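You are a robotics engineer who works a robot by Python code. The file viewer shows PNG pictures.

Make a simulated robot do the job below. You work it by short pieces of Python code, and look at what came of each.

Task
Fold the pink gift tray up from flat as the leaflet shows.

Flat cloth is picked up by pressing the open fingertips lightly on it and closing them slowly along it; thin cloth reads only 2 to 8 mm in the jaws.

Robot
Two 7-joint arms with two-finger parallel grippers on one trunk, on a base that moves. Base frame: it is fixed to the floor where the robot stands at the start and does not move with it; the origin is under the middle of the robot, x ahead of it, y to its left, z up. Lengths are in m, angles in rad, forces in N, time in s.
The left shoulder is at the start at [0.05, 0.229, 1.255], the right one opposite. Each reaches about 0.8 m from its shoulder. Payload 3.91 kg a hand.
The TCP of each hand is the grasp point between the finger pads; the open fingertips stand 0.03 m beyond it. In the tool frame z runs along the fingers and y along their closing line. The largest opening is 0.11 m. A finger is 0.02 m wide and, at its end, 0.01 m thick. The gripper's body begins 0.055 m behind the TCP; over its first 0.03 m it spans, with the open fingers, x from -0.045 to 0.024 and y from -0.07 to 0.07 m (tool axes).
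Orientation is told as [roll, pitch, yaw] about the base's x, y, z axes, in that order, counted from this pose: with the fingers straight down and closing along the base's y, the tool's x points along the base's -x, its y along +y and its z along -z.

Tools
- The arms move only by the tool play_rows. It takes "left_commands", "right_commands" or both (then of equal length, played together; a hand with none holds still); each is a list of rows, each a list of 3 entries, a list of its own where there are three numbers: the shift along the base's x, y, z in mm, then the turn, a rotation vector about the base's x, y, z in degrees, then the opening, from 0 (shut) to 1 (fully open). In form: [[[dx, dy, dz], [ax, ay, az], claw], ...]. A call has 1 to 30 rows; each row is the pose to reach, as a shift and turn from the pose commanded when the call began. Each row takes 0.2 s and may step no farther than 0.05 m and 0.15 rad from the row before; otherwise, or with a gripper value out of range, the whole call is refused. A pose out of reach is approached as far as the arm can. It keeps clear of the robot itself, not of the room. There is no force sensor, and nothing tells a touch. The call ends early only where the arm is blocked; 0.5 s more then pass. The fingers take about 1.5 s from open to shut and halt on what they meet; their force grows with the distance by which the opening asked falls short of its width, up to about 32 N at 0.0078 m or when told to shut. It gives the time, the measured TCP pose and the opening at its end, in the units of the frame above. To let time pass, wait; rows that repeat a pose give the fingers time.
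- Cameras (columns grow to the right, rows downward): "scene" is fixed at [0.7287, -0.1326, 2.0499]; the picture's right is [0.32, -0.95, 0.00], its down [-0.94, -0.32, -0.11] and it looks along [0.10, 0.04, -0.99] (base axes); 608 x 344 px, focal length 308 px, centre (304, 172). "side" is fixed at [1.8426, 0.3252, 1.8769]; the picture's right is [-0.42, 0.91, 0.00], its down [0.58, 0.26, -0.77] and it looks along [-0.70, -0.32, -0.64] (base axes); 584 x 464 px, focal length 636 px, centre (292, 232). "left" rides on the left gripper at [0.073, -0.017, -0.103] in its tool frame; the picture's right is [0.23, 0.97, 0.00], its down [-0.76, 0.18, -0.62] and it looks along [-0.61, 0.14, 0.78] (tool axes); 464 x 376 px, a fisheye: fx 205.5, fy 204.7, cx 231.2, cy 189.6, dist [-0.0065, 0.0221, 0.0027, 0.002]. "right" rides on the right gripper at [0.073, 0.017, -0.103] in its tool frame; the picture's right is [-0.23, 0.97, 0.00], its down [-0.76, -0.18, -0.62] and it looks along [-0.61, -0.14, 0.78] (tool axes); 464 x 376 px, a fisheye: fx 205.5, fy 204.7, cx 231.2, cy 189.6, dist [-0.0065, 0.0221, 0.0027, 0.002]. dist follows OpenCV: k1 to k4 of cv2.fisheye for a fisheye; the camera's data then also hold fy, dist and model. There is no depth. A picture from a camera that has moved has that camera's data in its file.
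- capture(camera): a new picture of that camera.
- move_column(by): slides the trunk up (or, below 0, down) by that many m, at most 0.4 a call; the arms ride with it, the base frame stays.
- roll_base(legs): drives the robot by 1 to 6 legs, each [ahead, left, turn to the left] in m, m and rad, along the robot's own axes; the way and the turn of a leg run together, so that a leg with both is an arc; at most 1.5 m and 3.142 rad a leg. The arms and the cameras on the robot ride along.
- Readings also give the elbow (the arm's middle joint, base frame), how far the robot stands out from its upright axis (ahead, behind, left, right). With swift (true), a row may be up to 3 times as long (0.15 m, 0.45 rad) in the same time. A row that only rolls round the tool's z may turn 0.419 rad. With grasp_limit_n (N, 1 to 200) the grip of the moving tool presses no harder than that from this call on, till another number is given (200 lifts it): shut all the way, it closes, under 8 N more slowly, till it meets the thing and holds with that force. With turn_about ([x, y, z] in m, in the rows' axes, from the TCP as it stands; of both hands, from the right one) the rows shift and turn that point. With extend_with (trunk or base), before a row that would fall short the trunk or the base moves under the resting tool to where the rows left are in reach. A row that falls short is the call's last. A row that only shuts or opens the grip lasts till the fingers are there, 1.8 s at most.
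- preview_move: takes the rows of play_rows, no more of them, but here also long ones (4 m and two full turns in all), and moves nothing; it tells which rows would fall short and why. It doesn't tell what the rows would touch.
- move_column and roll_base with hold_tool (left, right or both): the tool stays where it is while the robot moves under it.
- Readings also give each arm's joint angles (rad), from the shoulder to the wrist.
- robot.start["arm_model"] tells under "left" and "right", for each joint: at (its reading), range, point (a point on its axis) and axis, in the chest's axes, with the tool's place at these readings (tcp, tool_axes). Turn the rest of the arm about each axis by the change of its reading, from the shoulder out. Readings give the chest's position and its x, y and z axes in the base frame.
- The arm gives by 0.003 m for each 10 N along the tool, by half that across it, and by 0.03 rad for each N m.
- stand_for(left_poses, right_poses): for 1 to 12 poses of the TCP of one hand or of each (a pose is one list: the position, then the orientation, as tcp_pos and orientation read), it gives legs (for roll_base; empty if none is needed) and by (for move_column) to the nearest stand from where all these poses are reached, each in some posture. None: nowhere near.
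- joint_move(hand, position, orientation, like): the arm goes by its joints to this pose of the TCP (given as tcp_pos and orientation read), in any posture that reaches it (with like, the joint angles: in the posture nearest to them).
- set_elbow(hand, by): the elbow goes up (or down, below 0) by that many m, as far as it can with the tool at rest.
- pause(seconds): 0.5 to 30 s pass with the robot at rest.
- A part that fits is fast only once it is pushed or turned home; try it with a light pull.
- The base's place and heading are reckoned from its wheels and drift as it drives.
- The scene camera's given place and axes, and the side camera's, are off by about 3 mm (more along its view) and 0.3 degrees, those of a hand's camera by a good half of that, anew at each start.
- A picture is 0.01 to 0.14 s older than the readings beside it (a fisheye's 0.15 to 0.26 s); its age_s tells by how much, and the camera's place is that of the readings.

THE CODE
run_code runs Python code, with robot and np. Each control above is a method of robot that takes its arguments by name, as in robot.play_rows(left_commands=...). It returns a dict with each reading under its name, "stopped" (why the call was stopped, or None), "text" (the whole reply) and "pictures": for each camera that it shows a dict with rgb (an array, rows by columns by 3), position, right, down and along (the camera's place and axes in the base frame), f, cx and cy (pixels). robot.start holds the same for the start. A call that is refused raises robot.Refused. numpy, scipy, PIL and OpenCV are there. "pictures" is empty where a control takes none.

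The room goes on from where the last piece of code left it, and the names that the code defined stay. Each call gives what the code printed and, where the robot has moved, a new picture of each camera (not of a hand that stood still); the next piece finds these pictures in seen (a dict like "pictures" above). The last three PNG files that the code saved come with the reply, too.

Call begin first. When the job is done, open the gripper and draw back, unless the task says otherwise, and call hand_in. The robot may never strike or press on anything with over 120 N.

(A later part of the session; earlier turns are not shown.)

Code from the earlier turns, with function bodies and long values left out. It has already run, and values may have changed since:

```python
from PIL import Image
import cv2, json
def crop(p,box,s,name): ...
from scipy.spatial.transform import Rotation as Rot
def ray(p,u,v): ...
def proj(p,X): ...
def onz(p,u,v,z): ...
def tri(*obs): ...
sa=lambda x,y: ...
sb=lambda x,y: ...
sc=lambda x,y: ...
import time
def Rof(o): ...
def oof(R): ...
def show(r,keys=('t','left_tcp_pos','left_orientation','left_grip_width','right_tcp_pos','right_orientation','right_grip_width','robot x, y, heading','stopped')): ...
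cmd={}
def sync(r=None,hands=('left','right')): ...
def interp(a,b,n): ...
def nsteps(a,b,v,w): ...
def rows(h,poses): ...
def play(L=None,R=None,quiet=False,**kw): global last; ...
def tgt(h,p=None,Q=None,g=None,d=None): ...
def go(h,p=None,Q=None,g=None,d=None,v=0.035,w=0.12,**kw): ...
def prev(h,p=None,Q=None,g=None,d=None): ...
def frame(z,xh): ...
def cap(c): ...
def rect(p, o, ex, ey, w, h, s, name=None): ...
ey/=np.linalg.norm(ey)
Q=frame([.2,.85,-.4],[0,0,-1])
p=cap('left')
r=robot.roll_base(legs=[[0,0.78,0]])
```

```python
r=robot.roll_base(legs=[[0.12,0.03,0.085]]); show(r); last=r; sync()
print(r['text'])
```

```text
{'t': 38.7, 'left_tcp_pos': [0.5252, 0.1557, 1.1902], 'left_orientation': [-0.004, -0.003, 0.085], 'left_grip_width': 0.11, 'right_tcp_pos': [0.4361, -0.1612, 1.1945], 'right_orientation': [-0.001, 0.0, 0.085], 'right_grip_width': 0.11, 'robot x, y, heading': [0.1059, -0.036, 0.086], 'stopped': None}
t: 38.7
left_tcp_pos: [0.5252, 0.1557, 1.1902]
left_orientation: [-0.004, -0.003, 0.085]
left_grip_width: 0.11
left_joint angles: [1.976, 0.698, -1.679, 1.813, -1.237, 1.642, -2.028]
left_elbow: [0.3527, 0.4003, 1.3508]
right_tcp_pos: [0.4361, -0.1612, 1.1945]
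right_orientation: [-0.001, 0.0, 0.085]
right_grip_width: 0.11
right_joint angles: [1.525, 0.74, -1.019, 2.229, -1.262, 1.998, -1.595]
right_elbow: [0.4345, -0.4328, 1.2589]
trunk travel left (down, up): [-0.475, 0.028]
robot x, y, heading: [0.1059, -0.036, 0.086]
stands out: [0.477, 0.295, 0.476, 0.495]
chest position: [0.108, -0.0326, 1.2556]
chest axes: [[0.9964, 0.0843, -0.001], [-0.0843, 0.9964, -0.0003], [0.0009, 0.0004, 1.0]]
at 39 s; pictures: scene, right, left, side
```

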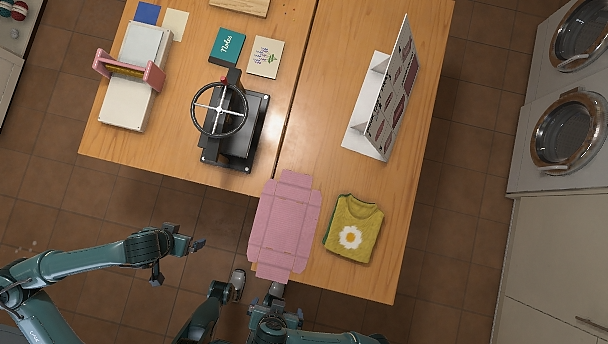

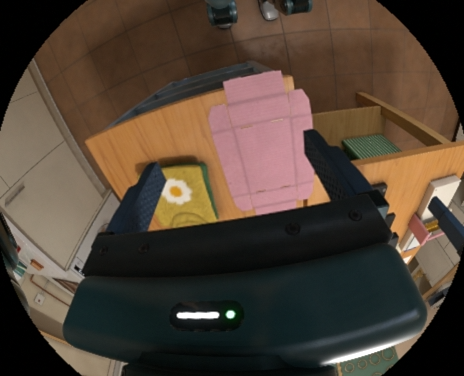

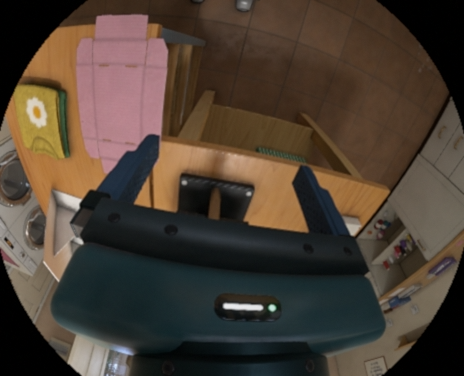

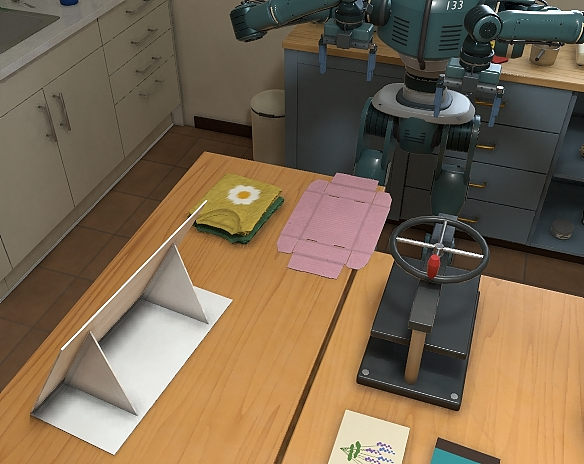

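```python
def snap(c):
    time.sleep(.35); return cap(c)
def top(p,c,w,h,s,z=0.873,name=None,yaw=0.):
    # plan view: picture up = +x, left = +y ; c centre
    ex=np.array([np.sin(yaw),-np.cos(yaw),0]);ey=np.array([-np.cos(yaw),-np.sin(yaw),0])
    return rect(p,np.array([c[0],c[1],z])-ex*w/2-ey*h/2,ex,ey,w,h,s,name)
Qd=Rof([0,0,0.085])
go('right',[0.52,-0.12,0.96],Qd); A1=snap('right')
go('right',[0.66,-0.11,0.99],Qd); A2=snap('right')
go('right',[0.78,-0.10,0.98],Qd); A3=snap('right')
for i,(p,n) in enumerate(((A1,'a'),(A2,'b'),(A3,'c'))):
    Image.fromarray(p['rgb'][:240]).resize((464*3,720),Image.LANCZOS).save(n+'.png')
```

```text
right [0.5196, -0.1213, 0.959] [-0.001, 0.0, 0.085] w 0.11 err mm [-0.4 -1.3 -1. ] deg [-0.1 -0.   0. ] t 41.2
right [0.6572, -0.1085, 0.9888] [-0.001, 0.0, 0.085] w 0.11 err mm [-2.8  1.5 -1.2] deg [-0.1 -0.   0. ] t 43.4
right [0.7617, -0.1014, 0.9803] [0.001, 0.0, 0.085] w 0.11 err mm [-18.3  -1.4   0.3] deg [0.1 0.  0. ] t 44.9
at 45 s; pictures: scene, right, side, a.png, b.png, c.png
```

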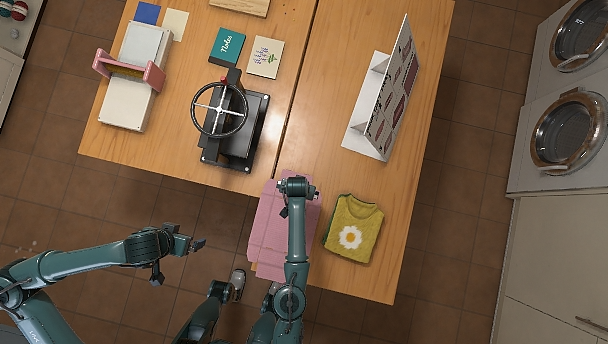

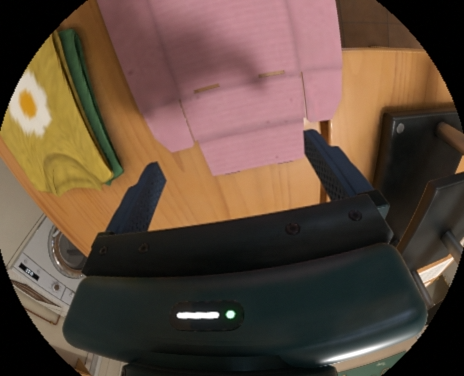

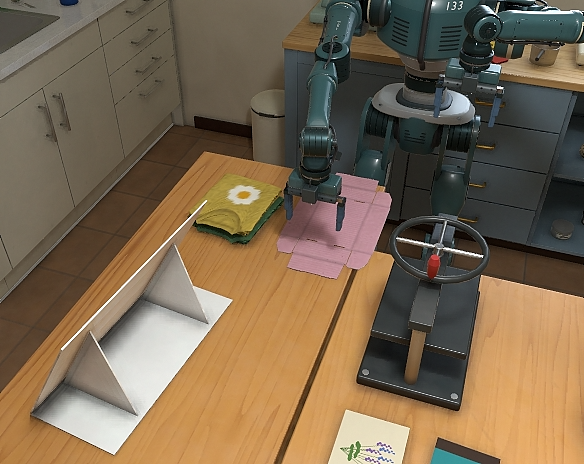

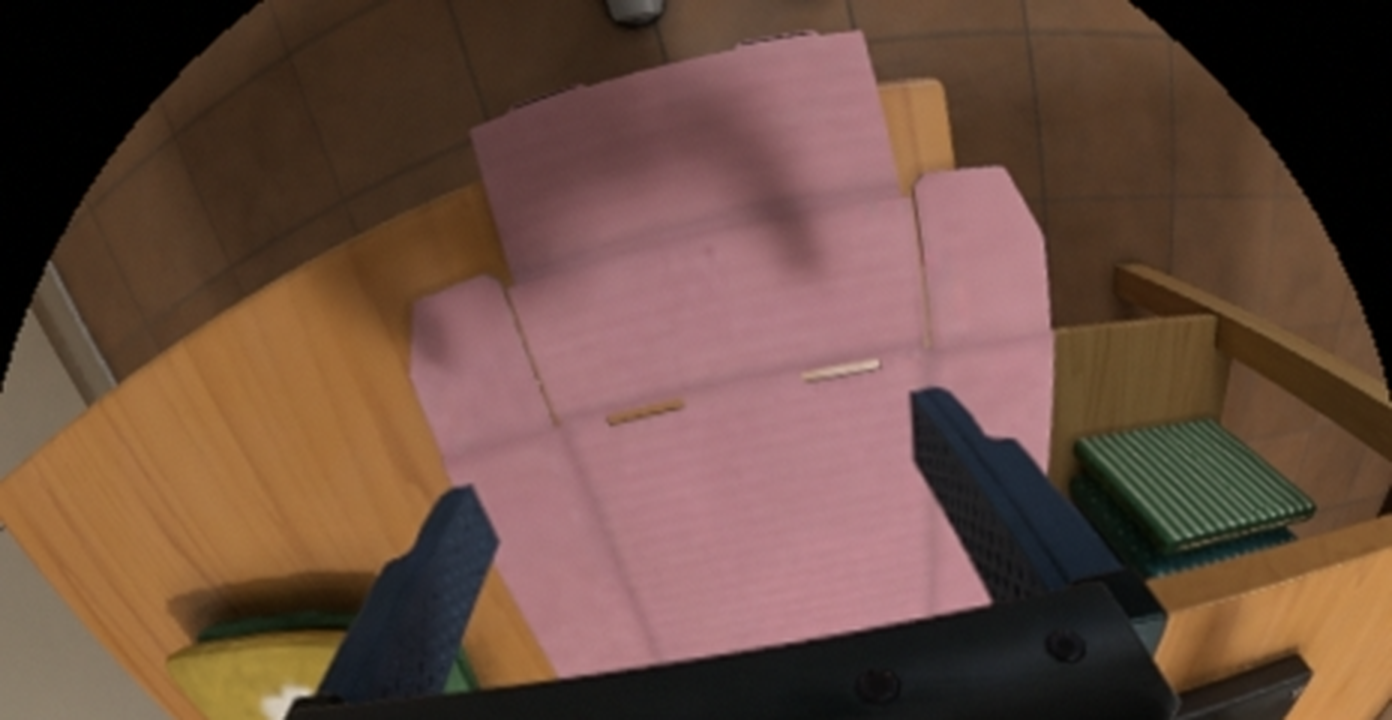

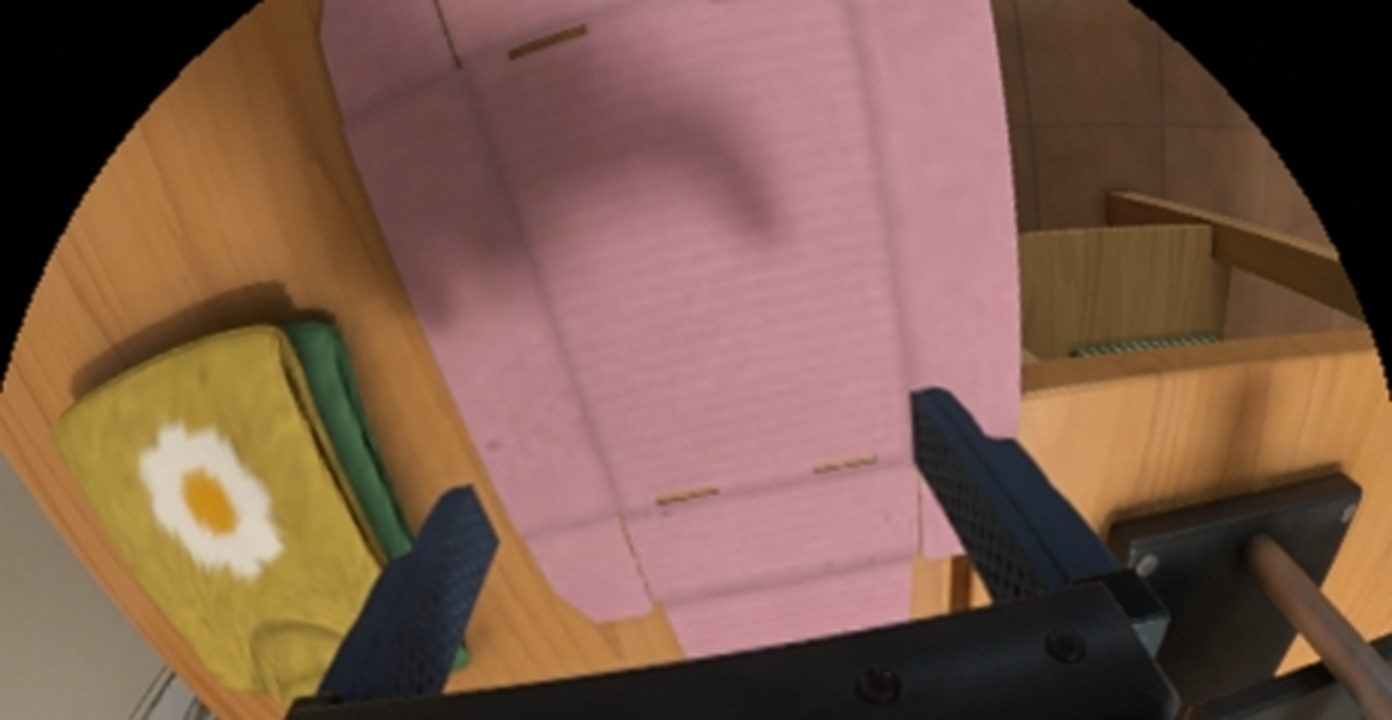

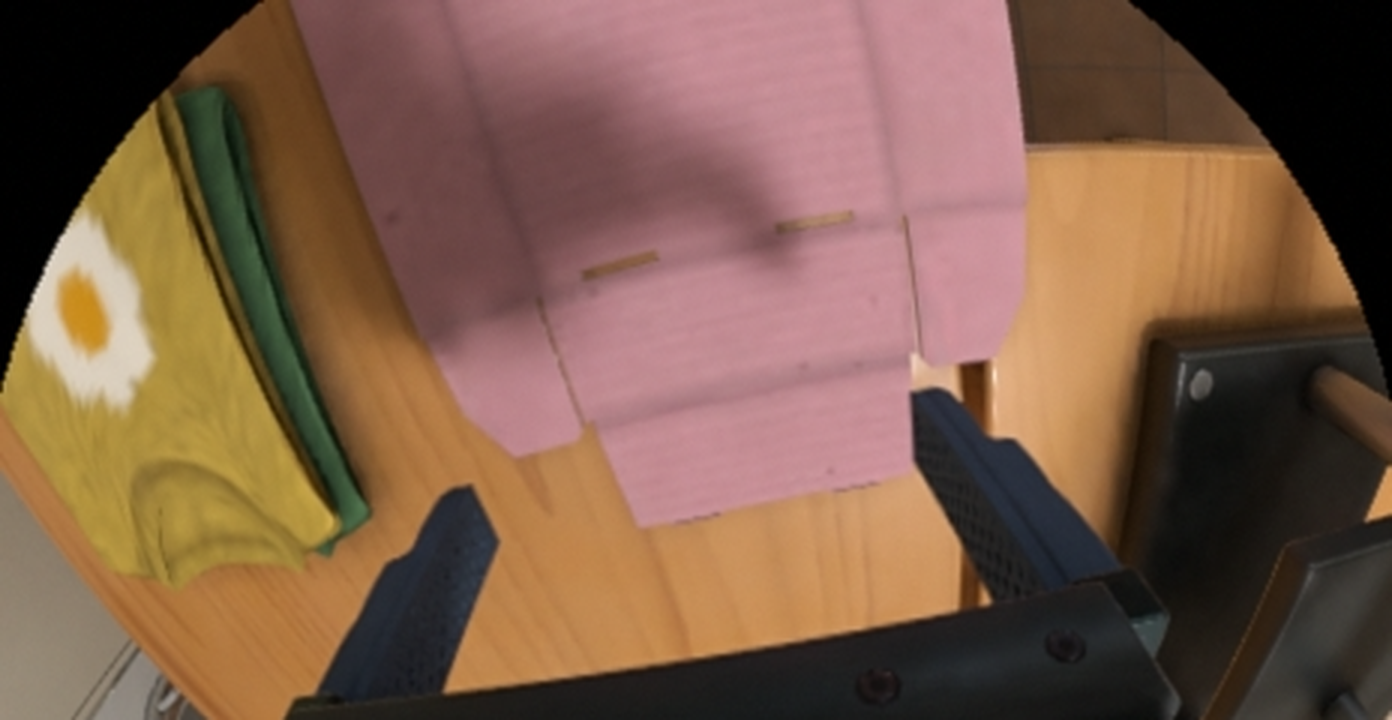

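```python
k3=lambda p,x,y:(p,(x+.5)/3-.5,(y+.5)/3-.5)
print(tri(k3(A1,646,413),k3(A2,548,42)))
print(tri(k3(A1,557,424),k3(A2,460,68)))
print(tri(k3(A2,688,496),k3(A3,620,266)))
print(tri(k3(A2,845,464),k3(A3,815,222)))
print(tri(k3(A2,492,444),k3(A3,392,216)))
print(tri(k3(A2,598,623),k3(A3,518,457)))
print(tri(k3(A1,412,377),k3(A2,321,38)))
def grid(im,c,w,h,s,step=.02):
    im=im.copy()
    for x in np.arange(np.ceil((c[0]-h/2)/step),(c[0]+h/2)/step)*step:
        r=int(round((c[0]+h/2-x)*s)); cv2.line(im,(0,r),(12,r),(0,255,255),1); cv2.putText(im,'%.2f'%x,(14,r+4),0,.4,(0,255,255),1)
        for y in np.arange(np.ceil((c[1]-w/2)/step),(c[1]+w/2)/step)*step:
            cv2.circle(im,(int(round((c[1]+w/2-y)*s)),r),1,(0,255,255),-1)
    for y in np.arange(np.ceil((c[1]-w/2)/step),(c[1]+w/2)/step)*step:
        q=int(round((c[1]+w/2-y)*s)); cv2.putText(im,'%.2f'%y,(q-18,12),0,.38,(0,255,255),1)
    return im
def plan(p,c,w,h,s,z,name):
    im=grid(top(p,c,w,h,s,z),c,w,h,s); Image.fromarray(im).save(name)
plan(A1,(.52,-.1),.32,.24,3500,.873,'a.png')
plan(A3,(.76,-.08),.32,.24,3500,.873,'b.png')
```

```text
(array([ 0.5312, -0.142 ,  0.8605]), [0.001, 0.001])
(array([ 0.5311, -0.1756,  0.8578]), [0.0009, 0.0009])
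(array([ 0.7238, -0.1233,  0.8616]), [0.0003, 0.0003])
(array([ 0.7166, -0.0533,  0.8617]), [0.0004, 0.0004])
(array([ 0.6841, -0.2029,  0.8611]), [0.0005, 0.0005])
(array([ 0.7941, -0.1816,  0.8608]), [0.0004, 0.0004])
(array([ 0.5002, -0.2251,  0.8597]), [0.0011, 0.0011])
at 45 s; pictures: a.png, b.png
```

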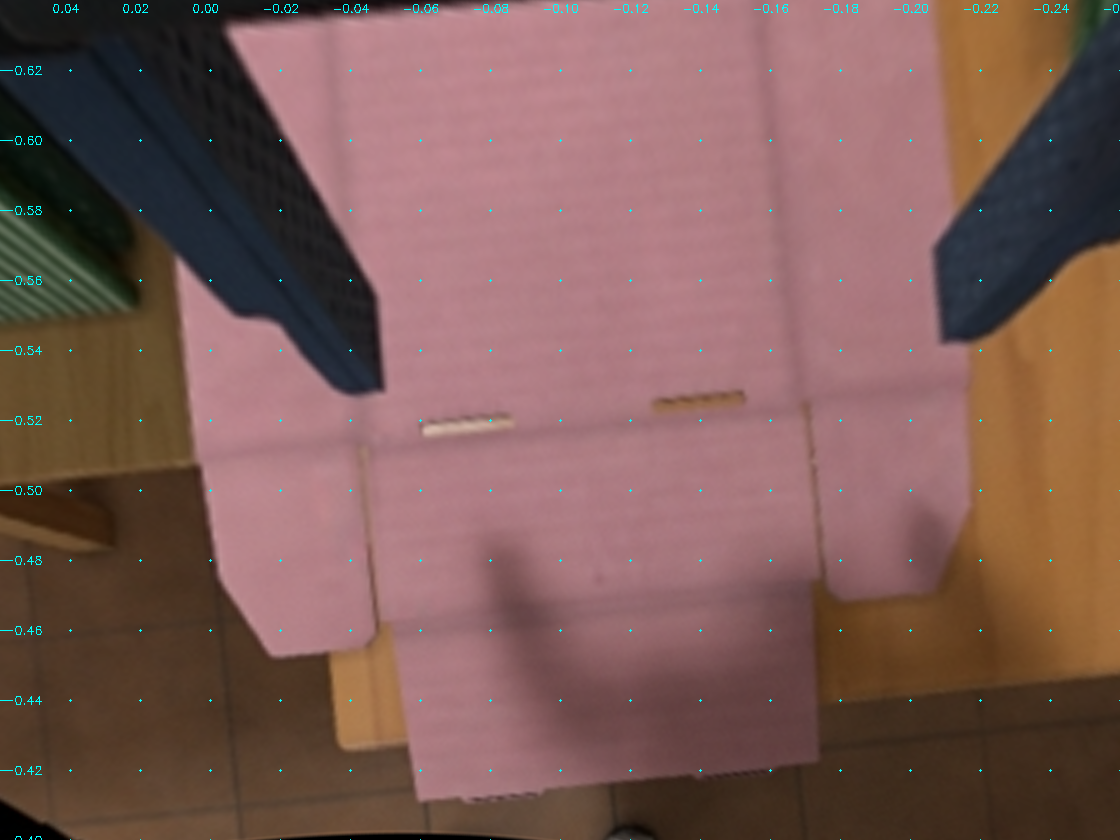

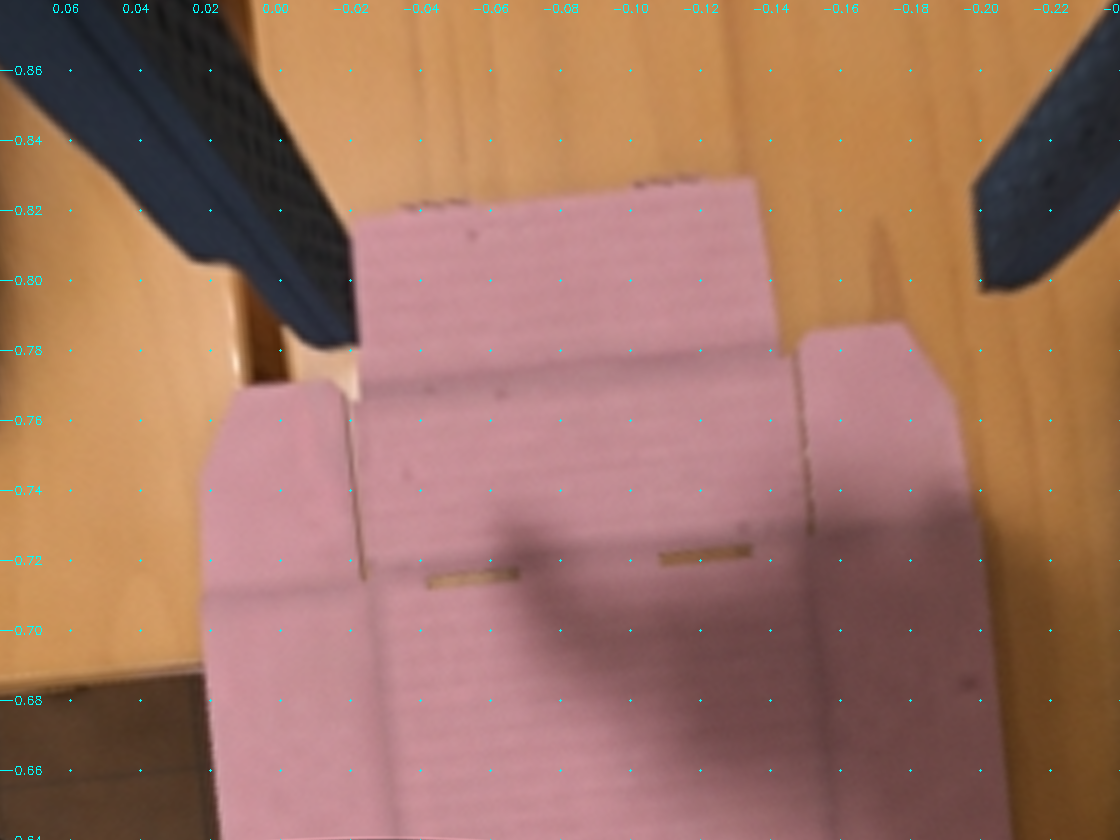

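```python
ZT=0.861
plan(A1,(.52,-.1),.32,.24,3500,ZT,'a.png')
plan(A3,(.76,-.08),.32,.24,3500,ZT,'b.png')
plan(A2,(.64,-.09),.32,.28,3500,ZT,'c.png')
for n,(p,x,y) in dict(nflapR=(A1,471,131),nflapL=(A1,862,31),nwallR=(A1,510,286),nwallL=(A1,911,197),nbaseR=(A1,558,426),nbaseL=(A1,929,348),tabcorner=(A1,942,79),tabedgeL=(A1,954,165),tabedgeN=(A1,477,182),tabNR=(A1,2,485),nearL1=(A1,1003,166),nearL2=(A1,1045,238),nearL3=(A1,1052,330),nearR3=(A1,446,457),
   fbaseR=(A3,539,297),fbaseL=(A3,905,215),fflapR=(A3,641,527),fwallR=(A3,596,422),fwallL=(A3,912,353),fL3=(A3,1026,203),fR3=(A3,428,343),t2a=(A3,1028,146),t2b=(A3,1270,150),gap1=(A3,960,365),gap2=(A3,987,365),press=(A3,1155,340),shirt=(A3,370,517),shirt2=(A3,225,88)).items():
    print(n,onz(*k3(p,x,y),ZT))
```

```text
nflapR [ 0.4218 -0.1773  0.861 ]
nflapL [ 0.4094 -0.0559  0.861 ]
nwallR [ 0.4761 -0.1771  0.861 ]
nwallL [ 0.4637 -0.0444  0.861 ]
nbaseR [ 0.5305 -0.1735  0.861 ]
nbaseL [ 0.5172 -0.0388  0.861 ]
tabcorner [ 0.4247 -0.0317  0.861 ]
tabedgeL [ 0.453  -0.0292  0.861 ]
tabedgeN [ 0.4389 -0.1793  0.861 ]
tabNR [ 0.4784 -0.54    0.861 ]
nearL1 [ 0.4528 -0.0116  0.861 ]
nearL2 [0.4773 0.0051 0.861 ]
nearL3 [0.5117 0.0107 0.861 ]
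nearR3 [ 0.5346 -0.2213  0.861 ]
fbaseR [ 0.7294 -0.1547  0.861 ]
fbaseL [ 0.7156 -0.0197  0.861 ]
fflapR [ 0.8371 -0.1367  0.861 ]
fwallR [ 0.7841 -0.1447  0.861 ]
fwallL [ 0.7701 -0.0179  0.861 ]
fL3 [0.7106 0.0291 0.861 ]
fR3 [ 0.7368 -0.2035  0.861 ]
t2a [0.6887 0.0298 0.861 ]
t2b [0.6765 0.1536 0.861 ]
gap1 [0.7763 0.0028 0.861 ]
gap2 [0.7769 0.0149 0.861 ]
press [0.7663 0.1004 0.861 ]
shirt [ 0.8101 -0.2651  0.861 ]
shirt2 [ 0.6091 -0.2578  0.861 ]
at 45 s; pictures: a.png, b.png, c.png
```

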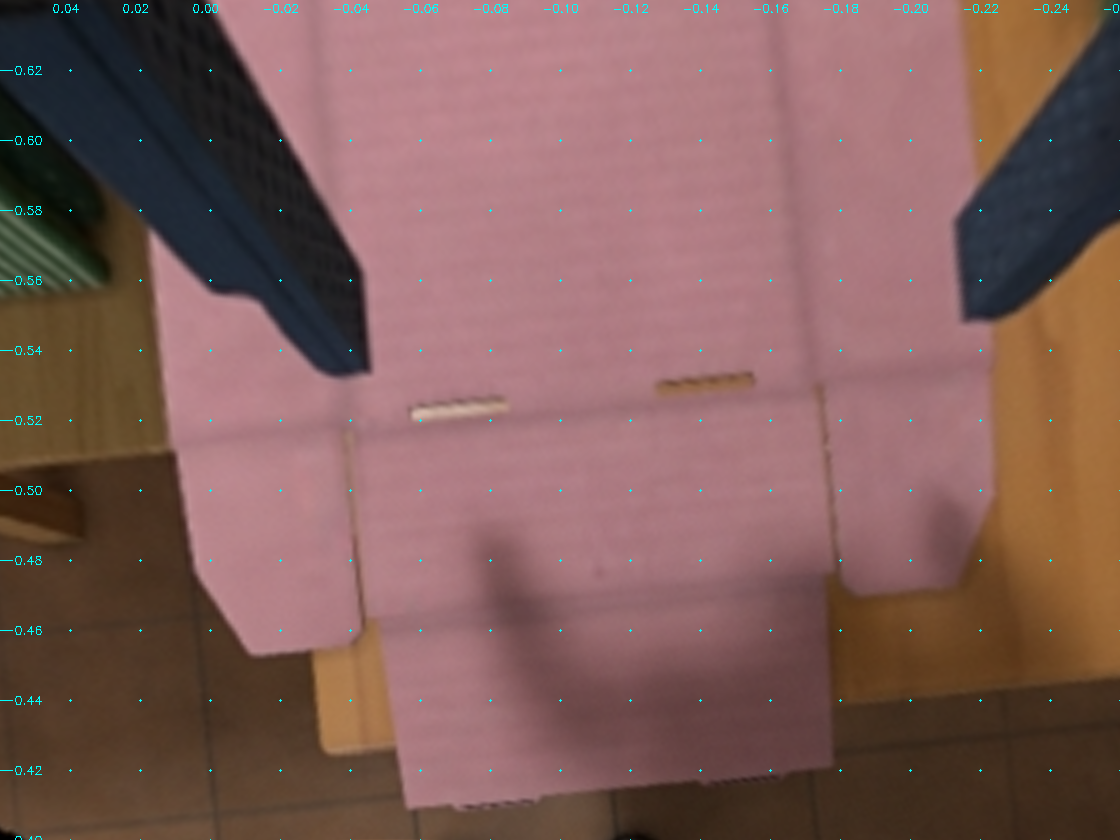

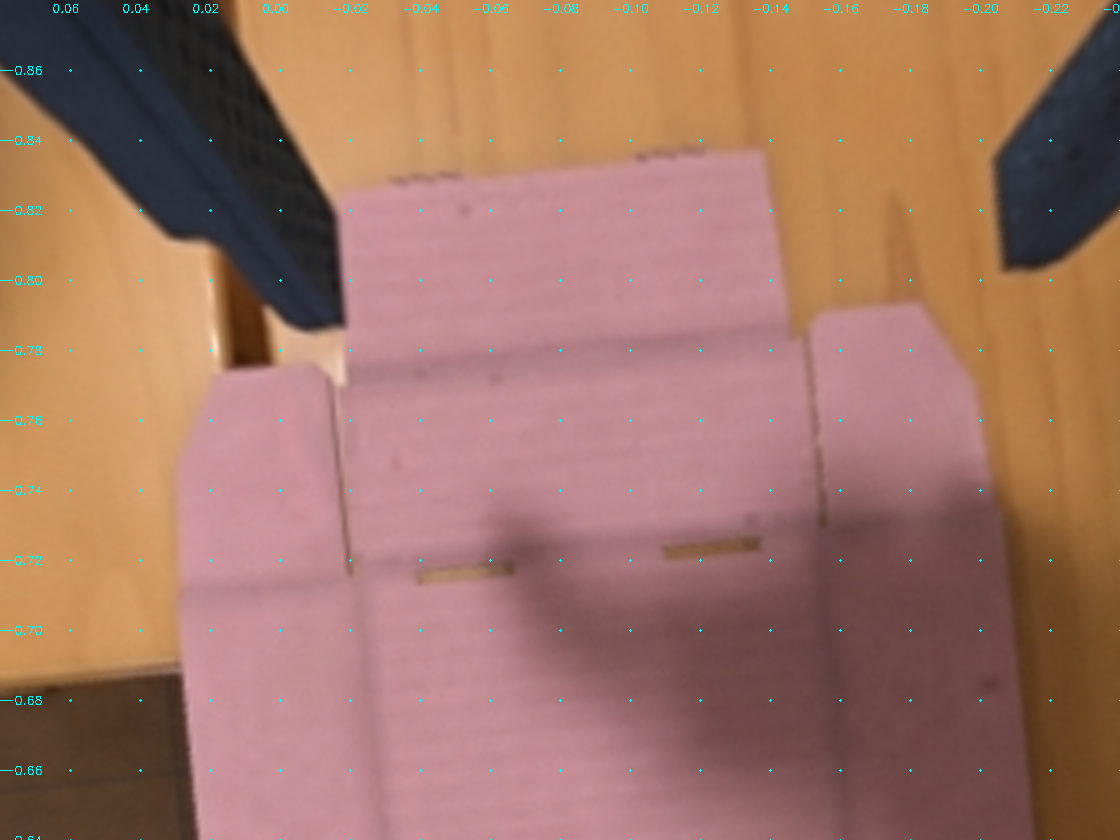

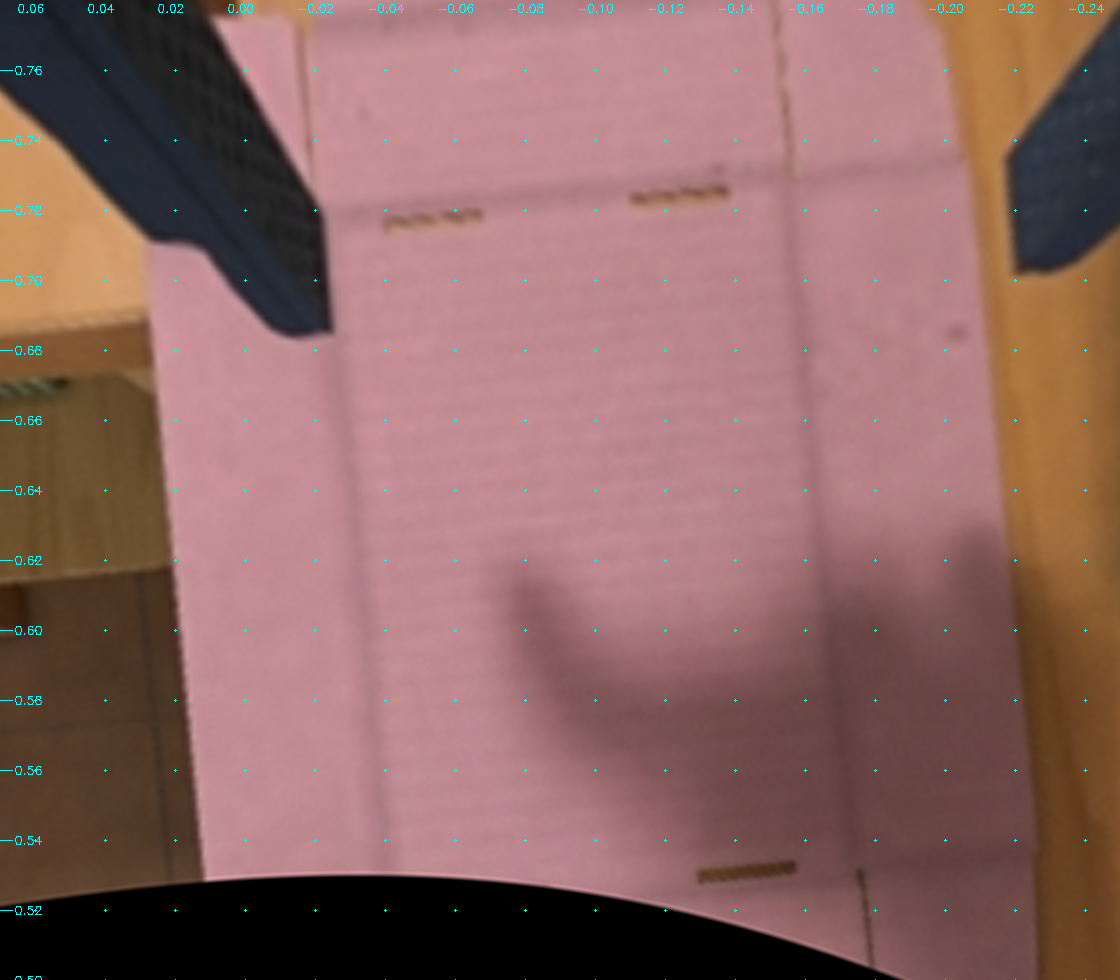

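```python
go('right',[0.50,-0.25,1.08],Qd)
YAW=0.0965
U=np.array([np.cos(YAW),np.sin(YAW),0]);V=np.array([-np.sin(YAW),np.cos(YAW),0]);Z=np.array([0,0,1.])
AM=robot.start['arm_model']
def fk(h,q,ch=None):
    m=AM[h]; T=np.eye(4); pts=[]
    for i in range(7):
        a=np.array(m['axis'][i]);a=a/np.linalg.norm(a);p=np.array(m['point'][i]);Rr=Rot.from_rotvec(a*(q[i]-m['at'][i])).as_matrix()
        pts.append(T[:3,:3]@p+T[:3,3])
        M=np.eye(4);M[:3,:3]=Rr;M[:3,3]=p-Rr@p;T=T@M
    tcp=T[:3,:3]@np.array(m['tcp'])+T[:3,3]; Q=T[:3,:3]@np.array(m['tool_axes']).T
    cp,cA=ch or (np.array(last['chest position']),np.array(last['chest axes']).T)
    return cA@tcp+cp,cA@Q,np.array(pts)@cA.T+cp
for h in ('left','right'):
    a=fk(h,last[h+'_joint angles']);print(a[0],last[h+'_tcp_pos'],oof(a[1]),a[2][3],last[h+'_elbow'])
from scipy.optimize import least_squares
def ik(h,p,Q,q0=None,ch=None,wq=0.003):
    q0=np.array(last[h+'_joint angles'] if q0 is None else q0);rg=np.array(AM[h]['range'])
    def f(q):
        a,b,_=fk(h,q,ch);return np.r_[(a-p),Rot.from_matrix(b@Q.T).as_rotvec()*.2,wq*(q-q0)]
    s=least_squares(f,np.clip(q0,rg[:,0]+.021,rg[:,1]-.021),bounds=(rg[:,0]+.02,rg[:,1]-.02))
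    return s.x,np.linalg.norm(s.fun[:6])
S=cap('scene')
print('knee',onz(S,224,284,.45),onz(S,224,284,.35))
Sd=cap('side')
crop(S,(150,240,350,344),5,'a.png'); crop(Sd,(330,80,510,280),5,'b.png')
```

```text
right [0.4792, -0.2537, 1.0808] [-0.001, 0.0, 0.085] w 0.11 err mm [-20.8  -3.7   0.8] deg [-0.1 -0.   0. ] t 48.4
[0.5261 0.1567 1.1913] [0.5246, 0.1559, 1.1915] [-0.0029 -0.0042  0.0849] [0.3538 0.4028 1.3544] [0.352, 0.401, 1.3509]
[ 0.4802 -0.251   1.0816] [0.4792, -0.2537, 1.0808] [-0.0002  0.0007  0.0852] [ 0.3448 -0.5177  1.2412] [0.3433, -0.5177, 1.2413]
knee [0.2313 0.1225 0.45  ] [0.2002 0.1385 0.35  ]
at 48 s; pictures: scene, right, side, a.png, b.png
```

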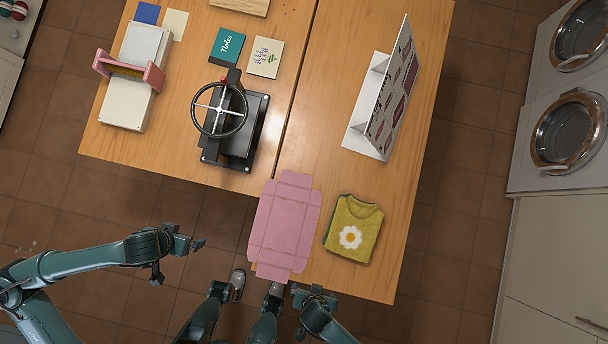

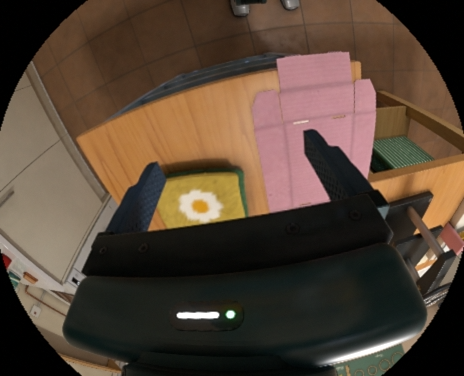

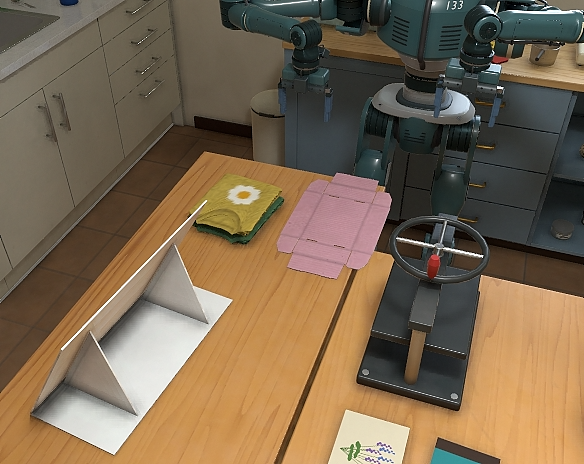

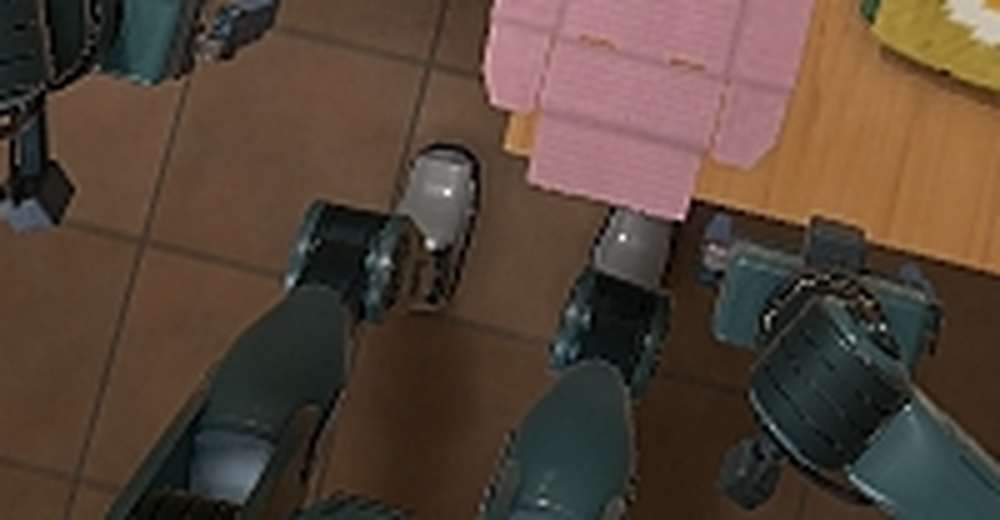

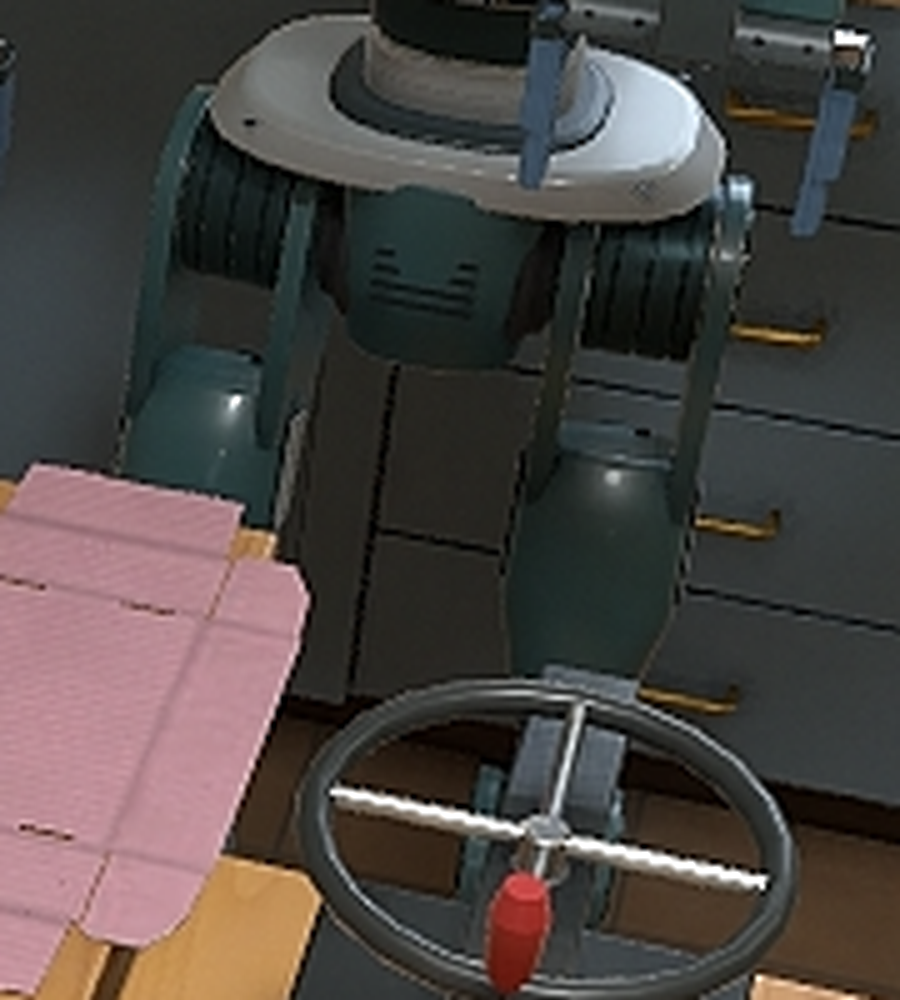

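```python
print(last['text'][:300])
sync()
C=np.array([0.6232,-0.0967,0.8603]) # blank centre, mid thickness
def RU(a): return Rot.from_rotvec(U*np.radians(a)).as_matrix()
def RV(a): return Rot.from_rotvec(V*np.radians(a)).as_matrix()
def RZ(a): return Rot.from_rotvec(Z*np.radians(a)).as_matrix()
Qd=Rof([0,0,YAW])
def wallpose(a,C,u=-0.01,rad=0.0525):
    H=C+U*u+V*0.0675
    return H+RU(a)@(V*rad),RU(a-90)@Qd
def chest(dz=0,dx=0,dy=0): return (np.array(last['chest position'])+[dx,dy,dz],np.array(last['chest axes']).T)
for dz in (-.08,-.14):
    q=None
    for a in (90,60,30,0,30,60,90,110,130):
        p,Q=wallpose(a,C); q,e=ik('left',p,Q,q,chest(dz)); pts=fk('left',q,chest(dz))[2]
        print(dz,a,np.round(q,2),round(e,4),'elb',np.round(pts[3],2),'wr',np.round(pts[5],2))
```

```text
t: 48.4
left_tcp_pos: [0.5246, 0.1559, 1.1915]
left_orientation: [-0.004, -0.005, 0.085]
left_grip_width: 0.11
left_joint angles: [1.984, 0.696, -1.691, 1.813, -1.232, 1.634, -2.032]
left_elbow: [0.352, 0.401, 1.3509]
right_tcp_pos: [0.4792, -0.2537, 1.0808]
right_orientation: [-0.001, 0.0, 0.085]
r
-0.08 90 [ 1.58  0.03 -1.84  1.2  -1.46  1.32 -1.97] 0.0001 elb [0.45 0.22 1.17] wr [ 0.61 -0.03  1.1 ]
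-0.08 60 [ 1.41  0.4  -1.68  1.47 -1.41  0.94 -2.16] 0.0 elb [0.42 0.33 1.13] wr [0.6  0.09 1.07]
-0.08 30 [ 0.99  0.56 -1.31  1.43 -1.09  0.78 -2.77] 0.0001 elb [0.36 0.37 1.03] wr [0.59 0.18 0.98]
-0.08 0 [ 0.38  0.04 -0.16  1.25 -1.56  1.39 -2.98] 0.0303 elb [0.27 0.22 0.89] wr [0.57 0.21 0.89]
-0.08 30 [ 0.5   0.12 -0.34  1.43 -1.9   1.44 -2.72] 0.0 elb [0.3  0.24 0.91] wr [0.59 0.18 0.98]
-0.08 60 [ 0.72  0.07 -0.59  1.47 -2.26  1.68 -2.37] 0.0 elb [0.36 0.23 0.95] wr [0.6  0.09 1.07]
-0.08 90 [ 0.97 -0.12 -0.85  1.2  -2.48  1.93 -2.22] 0.0 elb [0.4  0.17 1.01] wr [ 0.61 -0.03  1.1 ]
-0.08 110 [ 1.13 -0.32 -1.06  0.82 -2.53  1.99 -2.22] 0.0001 elb [0.41 0.11 1.06] wr [ 0.61 -0.11  1.09]
-0.08 130 [ 1.3  -0.38 -1.56  0.7  -2.15  1.96 -2.1 ] 0.0339 elb [0.42 0.09 1.1 ] wr [ 0.59 -0.15  1.06]
-0.14 90 [ 1.69  0.04 -1.79  1.23 -1.39  1.41 -1.97] 0.0001 elb [0.45 0.22 1.15] wr [ 0.61 -0.03  1.1 ]
-0.14 60 [ 1.51  0.42 -1.63  1.51 -1.36  1.02 -2.12] 0.0 elb [0.42 0.33 1.1 ] wr [0.6  0.09 1.07]
-0.14 30 [ 1.11  0.61 -1.33  1.53 -1.09  0.79 -2.63] 0.0001 elb [0.37 0.38 1.  ] wr [0.59 0.18 0.98]
-0.14 0 [ 0.42  0.03 -0.14  1.31 -1.51  1.43 -2.98] 0.0039 elb [0.28 0.22 0.84] wr [0.58 0.21 0.86]
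-0.14 30 [ 0.56  0.12 -0.32  1.53 -1.9   1.52 -2.57] 0.0 elb [0.32 0.25 0.87] wr [0.59 0.18 0.98]
-0.14 60 [ 0.83  0.07 -0.57  1.52 -2.19  1.78 -2.27] 0.0 elb [0.38 0.23 0.92] wr [0.6  0.09 1.07]
-0.14 90 [ 1.12 -0.09 -0.91  1.23 -2.29  1.99 -2.13] 0.0 elb [0.42 0.18 0.99] wr [ 0.61 -0.03  1.1 ]
-0.14 110 [ 1.37 -0.26 -1.31  0.87 -2.1   1.99 -2.09] 0.0001 elb [0.44 0.13 1.06] wr [ 0.61 -0.11  1.09]
-0.14 130 [ 1.48 -0.38 -1.68  0.73 -1.9   1.99 -2.08] 0.0296 elb [0.43 0.09 1.09] wr [ 0.6  -0.16  1.06]
at 48 s; pictures: none, as the robot has not moved
```

```python
def Ry(a): return Rot.from_euler('y',a,degrees=True).as_matrix()
def Rx(a): return Rot.from_euler('x',a,degrees=True).as_matrix()
def Rz(a): return Rot.from_euler('z',a,degrees=True).as_matrix()
def wallpose(a,C,u=0.0,rad=0.027,lean=30):
    # fingertip centre at distance rad from the crease
    H=C+U*u+V*0.0675
    Q=RU(a-90)@RV(-lean)@Qd
    return H+RU(a)@(V*rad)-Q[:,2]*0.03,Q
for lean in (25,40):
  for dz,dy in ((-.10,0),(-.10,-.06)):
    q=None
    for a in (90,60,30,0,30,60,90,110,130):
        p,Q=wallpose(a,C,lean=lean); q,e=ik('left',p,Q,q,chest(dz,0,dy)); pts=fk('left',q,chest(dz,0,dy))[2]
        if a in(0,60,110,130):print(lean,dz,dy,a,np.round(q,2),round(e,4),'elb',np.round(pts[3],2),'wr',np.round(pts[5],2))
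```

```text
25 -0.1 0 60 [ 1.47  0.48 -1.77  1.82 -2.18  0.82 -1.42] 0.0001 elb [0.41 0.35 1.12] wr [0.51 0.07 1.06]
25 -0.1 0 0 [ 0.92  0.65 -1.62  1.53 -2.36 -0.46 -1.35] 0.0001 elb [0.33 0.39 1.  ] wr [0.5  0.19 0.86]
25 -0.1 0 60 [ 1.48  0.48 -1.78  1.82 -2.18  0.82 -1.41] 0.0 elb [0.41 0.35 1.13] wr [0.51 0.07 1.06]
25 -0.1 0 110 [ 1.63 -0.16 -1.92  1.3  -1.89  1.53 -1.69] 0.0 elb [0.45 0.16 1.17] wr [ 0.53 -0.12  1.07]
25 -0.1 0 130 [ 1.33 -0.38 -1.71  0.91 -2.34  1.92 -2.03] 0.001 elb [0.42 0.09 1.09] wr [ 0.54 -0.18  1.03]
25 -0.1 -0.06 60 [ 1.47  0.65 -1.77  1.88 -2.12  0.77 -1.56] 0.0 elb [0.38 0.33 1.13] wr [0.51 0.07 1.06]
25 -0.1 -0.06 0 [ 1.14  0.74 -1.94  1.52 -2.19 -0.67 -1.36] 0.0001 elb [0.34 0.35 1.05] wr [0.5  0.19 0.86]
25 -0.1 -0.06 60 [ 1.67  0.6  -2.03  1.88 -2.11  0.61 -1.41] 0.0 elb [0.39 0.32 1.17] wr [0.51 0.07 1.06]
25 -0.1 -0.06 110 [ 1.8  -0.05 -2.11  1.49 -1.76  1.36 -1.63] 0.0 elb [0.44 0.13 1.21] wr [ 0.53 -0.12  1.07]
25 -0.1 -0.06 130 [ 1.71 -0.31 -2.21  1.19 -1.72  1.6  -1.8 ] 0.0 elb [0.44 0.06 1.18] wr [ 0.54 -0.18  1.03]
40 -0.1 0 60 [ 1.4   0.45 -1.8   1.93 -2.68  1.   -1.05] 0.0001 elb [0.41 0.34 1.1 ] wr [0.47 0.05 1.03]
40 -0.1 0 0 [ 0.35  0.52 -0.92  1.68 -2.78 -0.08 -1.34] 0.0001 elb [0.23 0.35 0.9 ] wr [0.46 0.15 0.86]
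40 -0.1 0 60 [ 0.83  0.4  -1.17  1.93 -2.79  1.22 -1.6 ] 0.0001 elb [0.35 0.32 0.96] wr [0.47 0.05 1.03]
40 -0.1 0 110 [ 1.13 -0.07 -1.46  1.49 -2.78  1.87 -1.9 ] 0.0 elb [0.42 0.18 1.03] wr [ 0.48 -0.11  1.04]
40 -0.1 0 130 [ 1.17 -0.27 -1.61  1.19 -2.79  1.97 -2.06] 0.0 elb [0.42 0.12 1.04] wr [ 0.49 -0.17  1.01]
40 -0.1 -0.06 60 [ 1.38  0.65 -1.78  2.01 -2.68  0.92 -1.15] 0.0001 elb [0.38 0.33 1.1 ] wr [0.47 0.05 1.03]
40 -0.1 -0.06 0 [ 0.38  0.69 -0.96  1.7  -2.76 -0.19 -1.24] 0.0001 elb [0.23 0.33 0.93] wr [0.46 0.15 0.86]
40 -0.1 -0.06 60 [ 0.91  0.62 -1.25  2.01 -2.69  1.09 -1.56] 0.0001 elb [0.34 0.32 1.  ] wr [0.47 0.05 1.03]
40 -0.1 -0.06 110 [ 1.21  0.13 -1.54  1.67 -2.67  1.83 -1.83] 0.0 elb [0.43 0.19 1.05] wr [ 0.48 -0.11  1.04]
40 -0.1 -0.06 130 [ 1.25 -0.07 -1.69  1.43 -2.67  1.98 -1.98] 0.0 elb [0.43 0.12 1.06] wr [ 0.49 -0.17  1.01]
at 48 s; pictures: none, as the robot has not moved
```

```python
STD=('t:','left_','right_','trunk travel','robot x','stands out','chest')
def extra(r): return [l for l in r['text'].split('\n') if l and not l.startswith(STD)]
def play(L=None,R=None,quiet=False,**kw):
    global last
    n=len(L or R); ok=True
    for i in range(0,n,30):
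        a={}
        if L: a['left_commands']=rows('left',L[i:i+30])
        if R: a['right_commands']=rows('right',R[i:i+30])
        r=robot.play_rows(**a,**kw); last=r
        if L: cmd['left']=list(L[i:i+30][-1])
        if R: cmd['right']=list(R[i:i+30][-1])
        ex=extra(r)
        if ex: print('EXTRA',ex)
        if r['stopped'] or any('measured' in e or 'short' in e for e in ex):
            print('STOPPED',r['stopped']); ok=False; break
    if not quiet or not ok:
        for h,x in (('left',L),('right',R)):
            if x: print(h,r[h+'_tcp_pos'],r[h+'_orientation'],'w',r[h+'_grip_width'],'err mm',np.round((np.array(r[h+'_tcp_pos'])-cmd[h][0])*1000,1),'deg',np.round(np.degrees(Rot.from_matrix(Rof(r[h+'_orientation'])@cmd[h][1].T).as_rotvec()),1),'t',r['t'])
    if not ok:
        sync(r,[h for h,x in (('left',L),('right',R)) if x]); raise RuntimeError('stopped')
    return r
r=robot.move_column(by=-0.10); last=r; sync(); print(r['text'])
p,Q=wallpose(30,C,lean=25)
go('left',[0.55,0.10,1.0],Q,g=0.35)
p,Q=wallpose(0,C,lean=25,rad=0.027+0.06)
prev('left',p,Q)
```

```text
t: 50.2
left_tcp_pos: [0.5251, 0.1558, 1.0919]
left_orientation: [-0.004, -0.005, 0.085]
left_grip_width: 0.11
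left_joint angles: [1.972, 0.698, -1.681, 1.815, -1.239, 1.639, -2.028]
left_elbow: [0.3525, 0.4015, 1.2545]
right_tcp_pos: [0.4784, -0.253, 0.9811]
right_orientation: [-0.001, 0.0, 0.085]
right_grip_width: 0.11
right_joint angles: [1.457, 1.152, -1.388, 2.238, -1.559, 1.662, -2.059]
right_elbow: [0.3458, -0.5196, 1.1424]
trunk travel left (down, up): [-0.375, 0.128]
robot x, y, heading: [0.1064, -0.0358, 0.086]
stands out: [0.476, 0.295, 0.475, 0.567]
chest position: [0.1081, -0.0333, 1.1575]
chest axes: [[0.9964, 0.0844, 0.0001], [-0.0844, 0.9964, 0.0], [-0.0001, 0.0, 1.0]]
EXTRA ["left joints allow a turn about the tool's z of: [2.443, -4.887]"]
left [0.5499, 0.1, 0.9981] [-1.087, -0.213, 0.481] w 0.0382 err mm [-0.1  0.  -1.9] deg [0.1 0.  0.1] t 52.6
every row is in reach
at 53 s; pictures: scene, right, left, side
```

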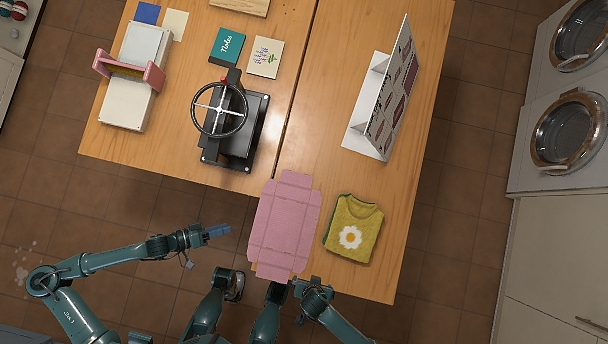

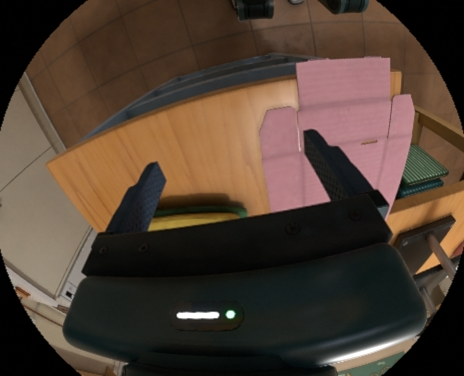

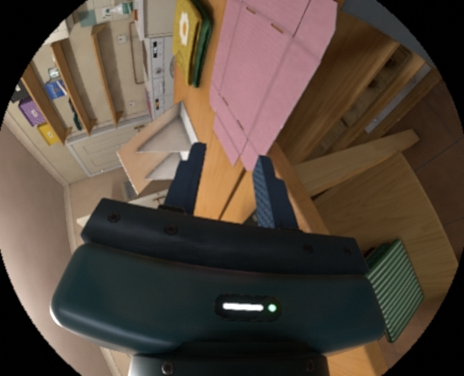

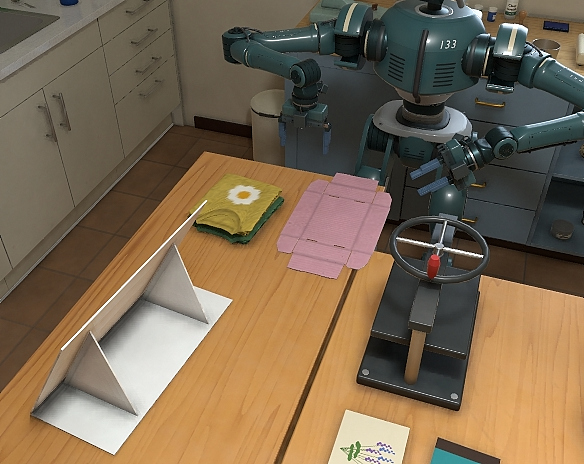

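```python
def extra(r): return [l for l in r['text'].split('\n') if l and not l.startswith(STD) and 'joints allow' not in l]
go('left',p,Q,v=.025)
B1=snap('left')
def big(p,name,box=(0,0,464,260),s=3,pts=None,lines=None):
    im=np.array(Image.fromarray(p['rgb']).crop(box).resize((int((box[2]-box[0])*s),int((box[3]-box[1])*s)),Image.LANCZOS))
    f=lambda X:((proj(p,X)-box[:2]+.5)*s-.5)
    if pts is not None:
        for q in f(np.array(pts)): cv2.circle(im,(int(q[0]),int(q[1])),3,(0,255,255),1)
    if lines is not None:
        for a,b in lines:
            q=f(np.linspace(a,b,14))
            for z in q: cv2.circle(im,(int(z[0]),int(z[1])),1,(0,255,255),-1)
    Image.fromarray(im).save(name)
T=lambda u,v,z=0:C+U*u+V*v+Z*z
big(B1,'a.png',lines=[(T(-.1,.1175),T(.1,.1175)),(T(-.1,.0675),T(.1,.0675))])
print(last['left_joint angles'],last['left_elbow'])
```

```text
left [0.5932, 0.0801, 0.86] [-1.572, 0.002, 0.533] w 0.0382 err mm [ 0.1 -2.8 -0.3] deg [-0.1  0.1  0. ] t 55.2
[1.15, 0.74, -1.976, 1.525, -2.157, -0.691, -1.391] [0.3361, 0.4124, 1.0529]
at 55 s; pictures: scene, left, side, a.png
```

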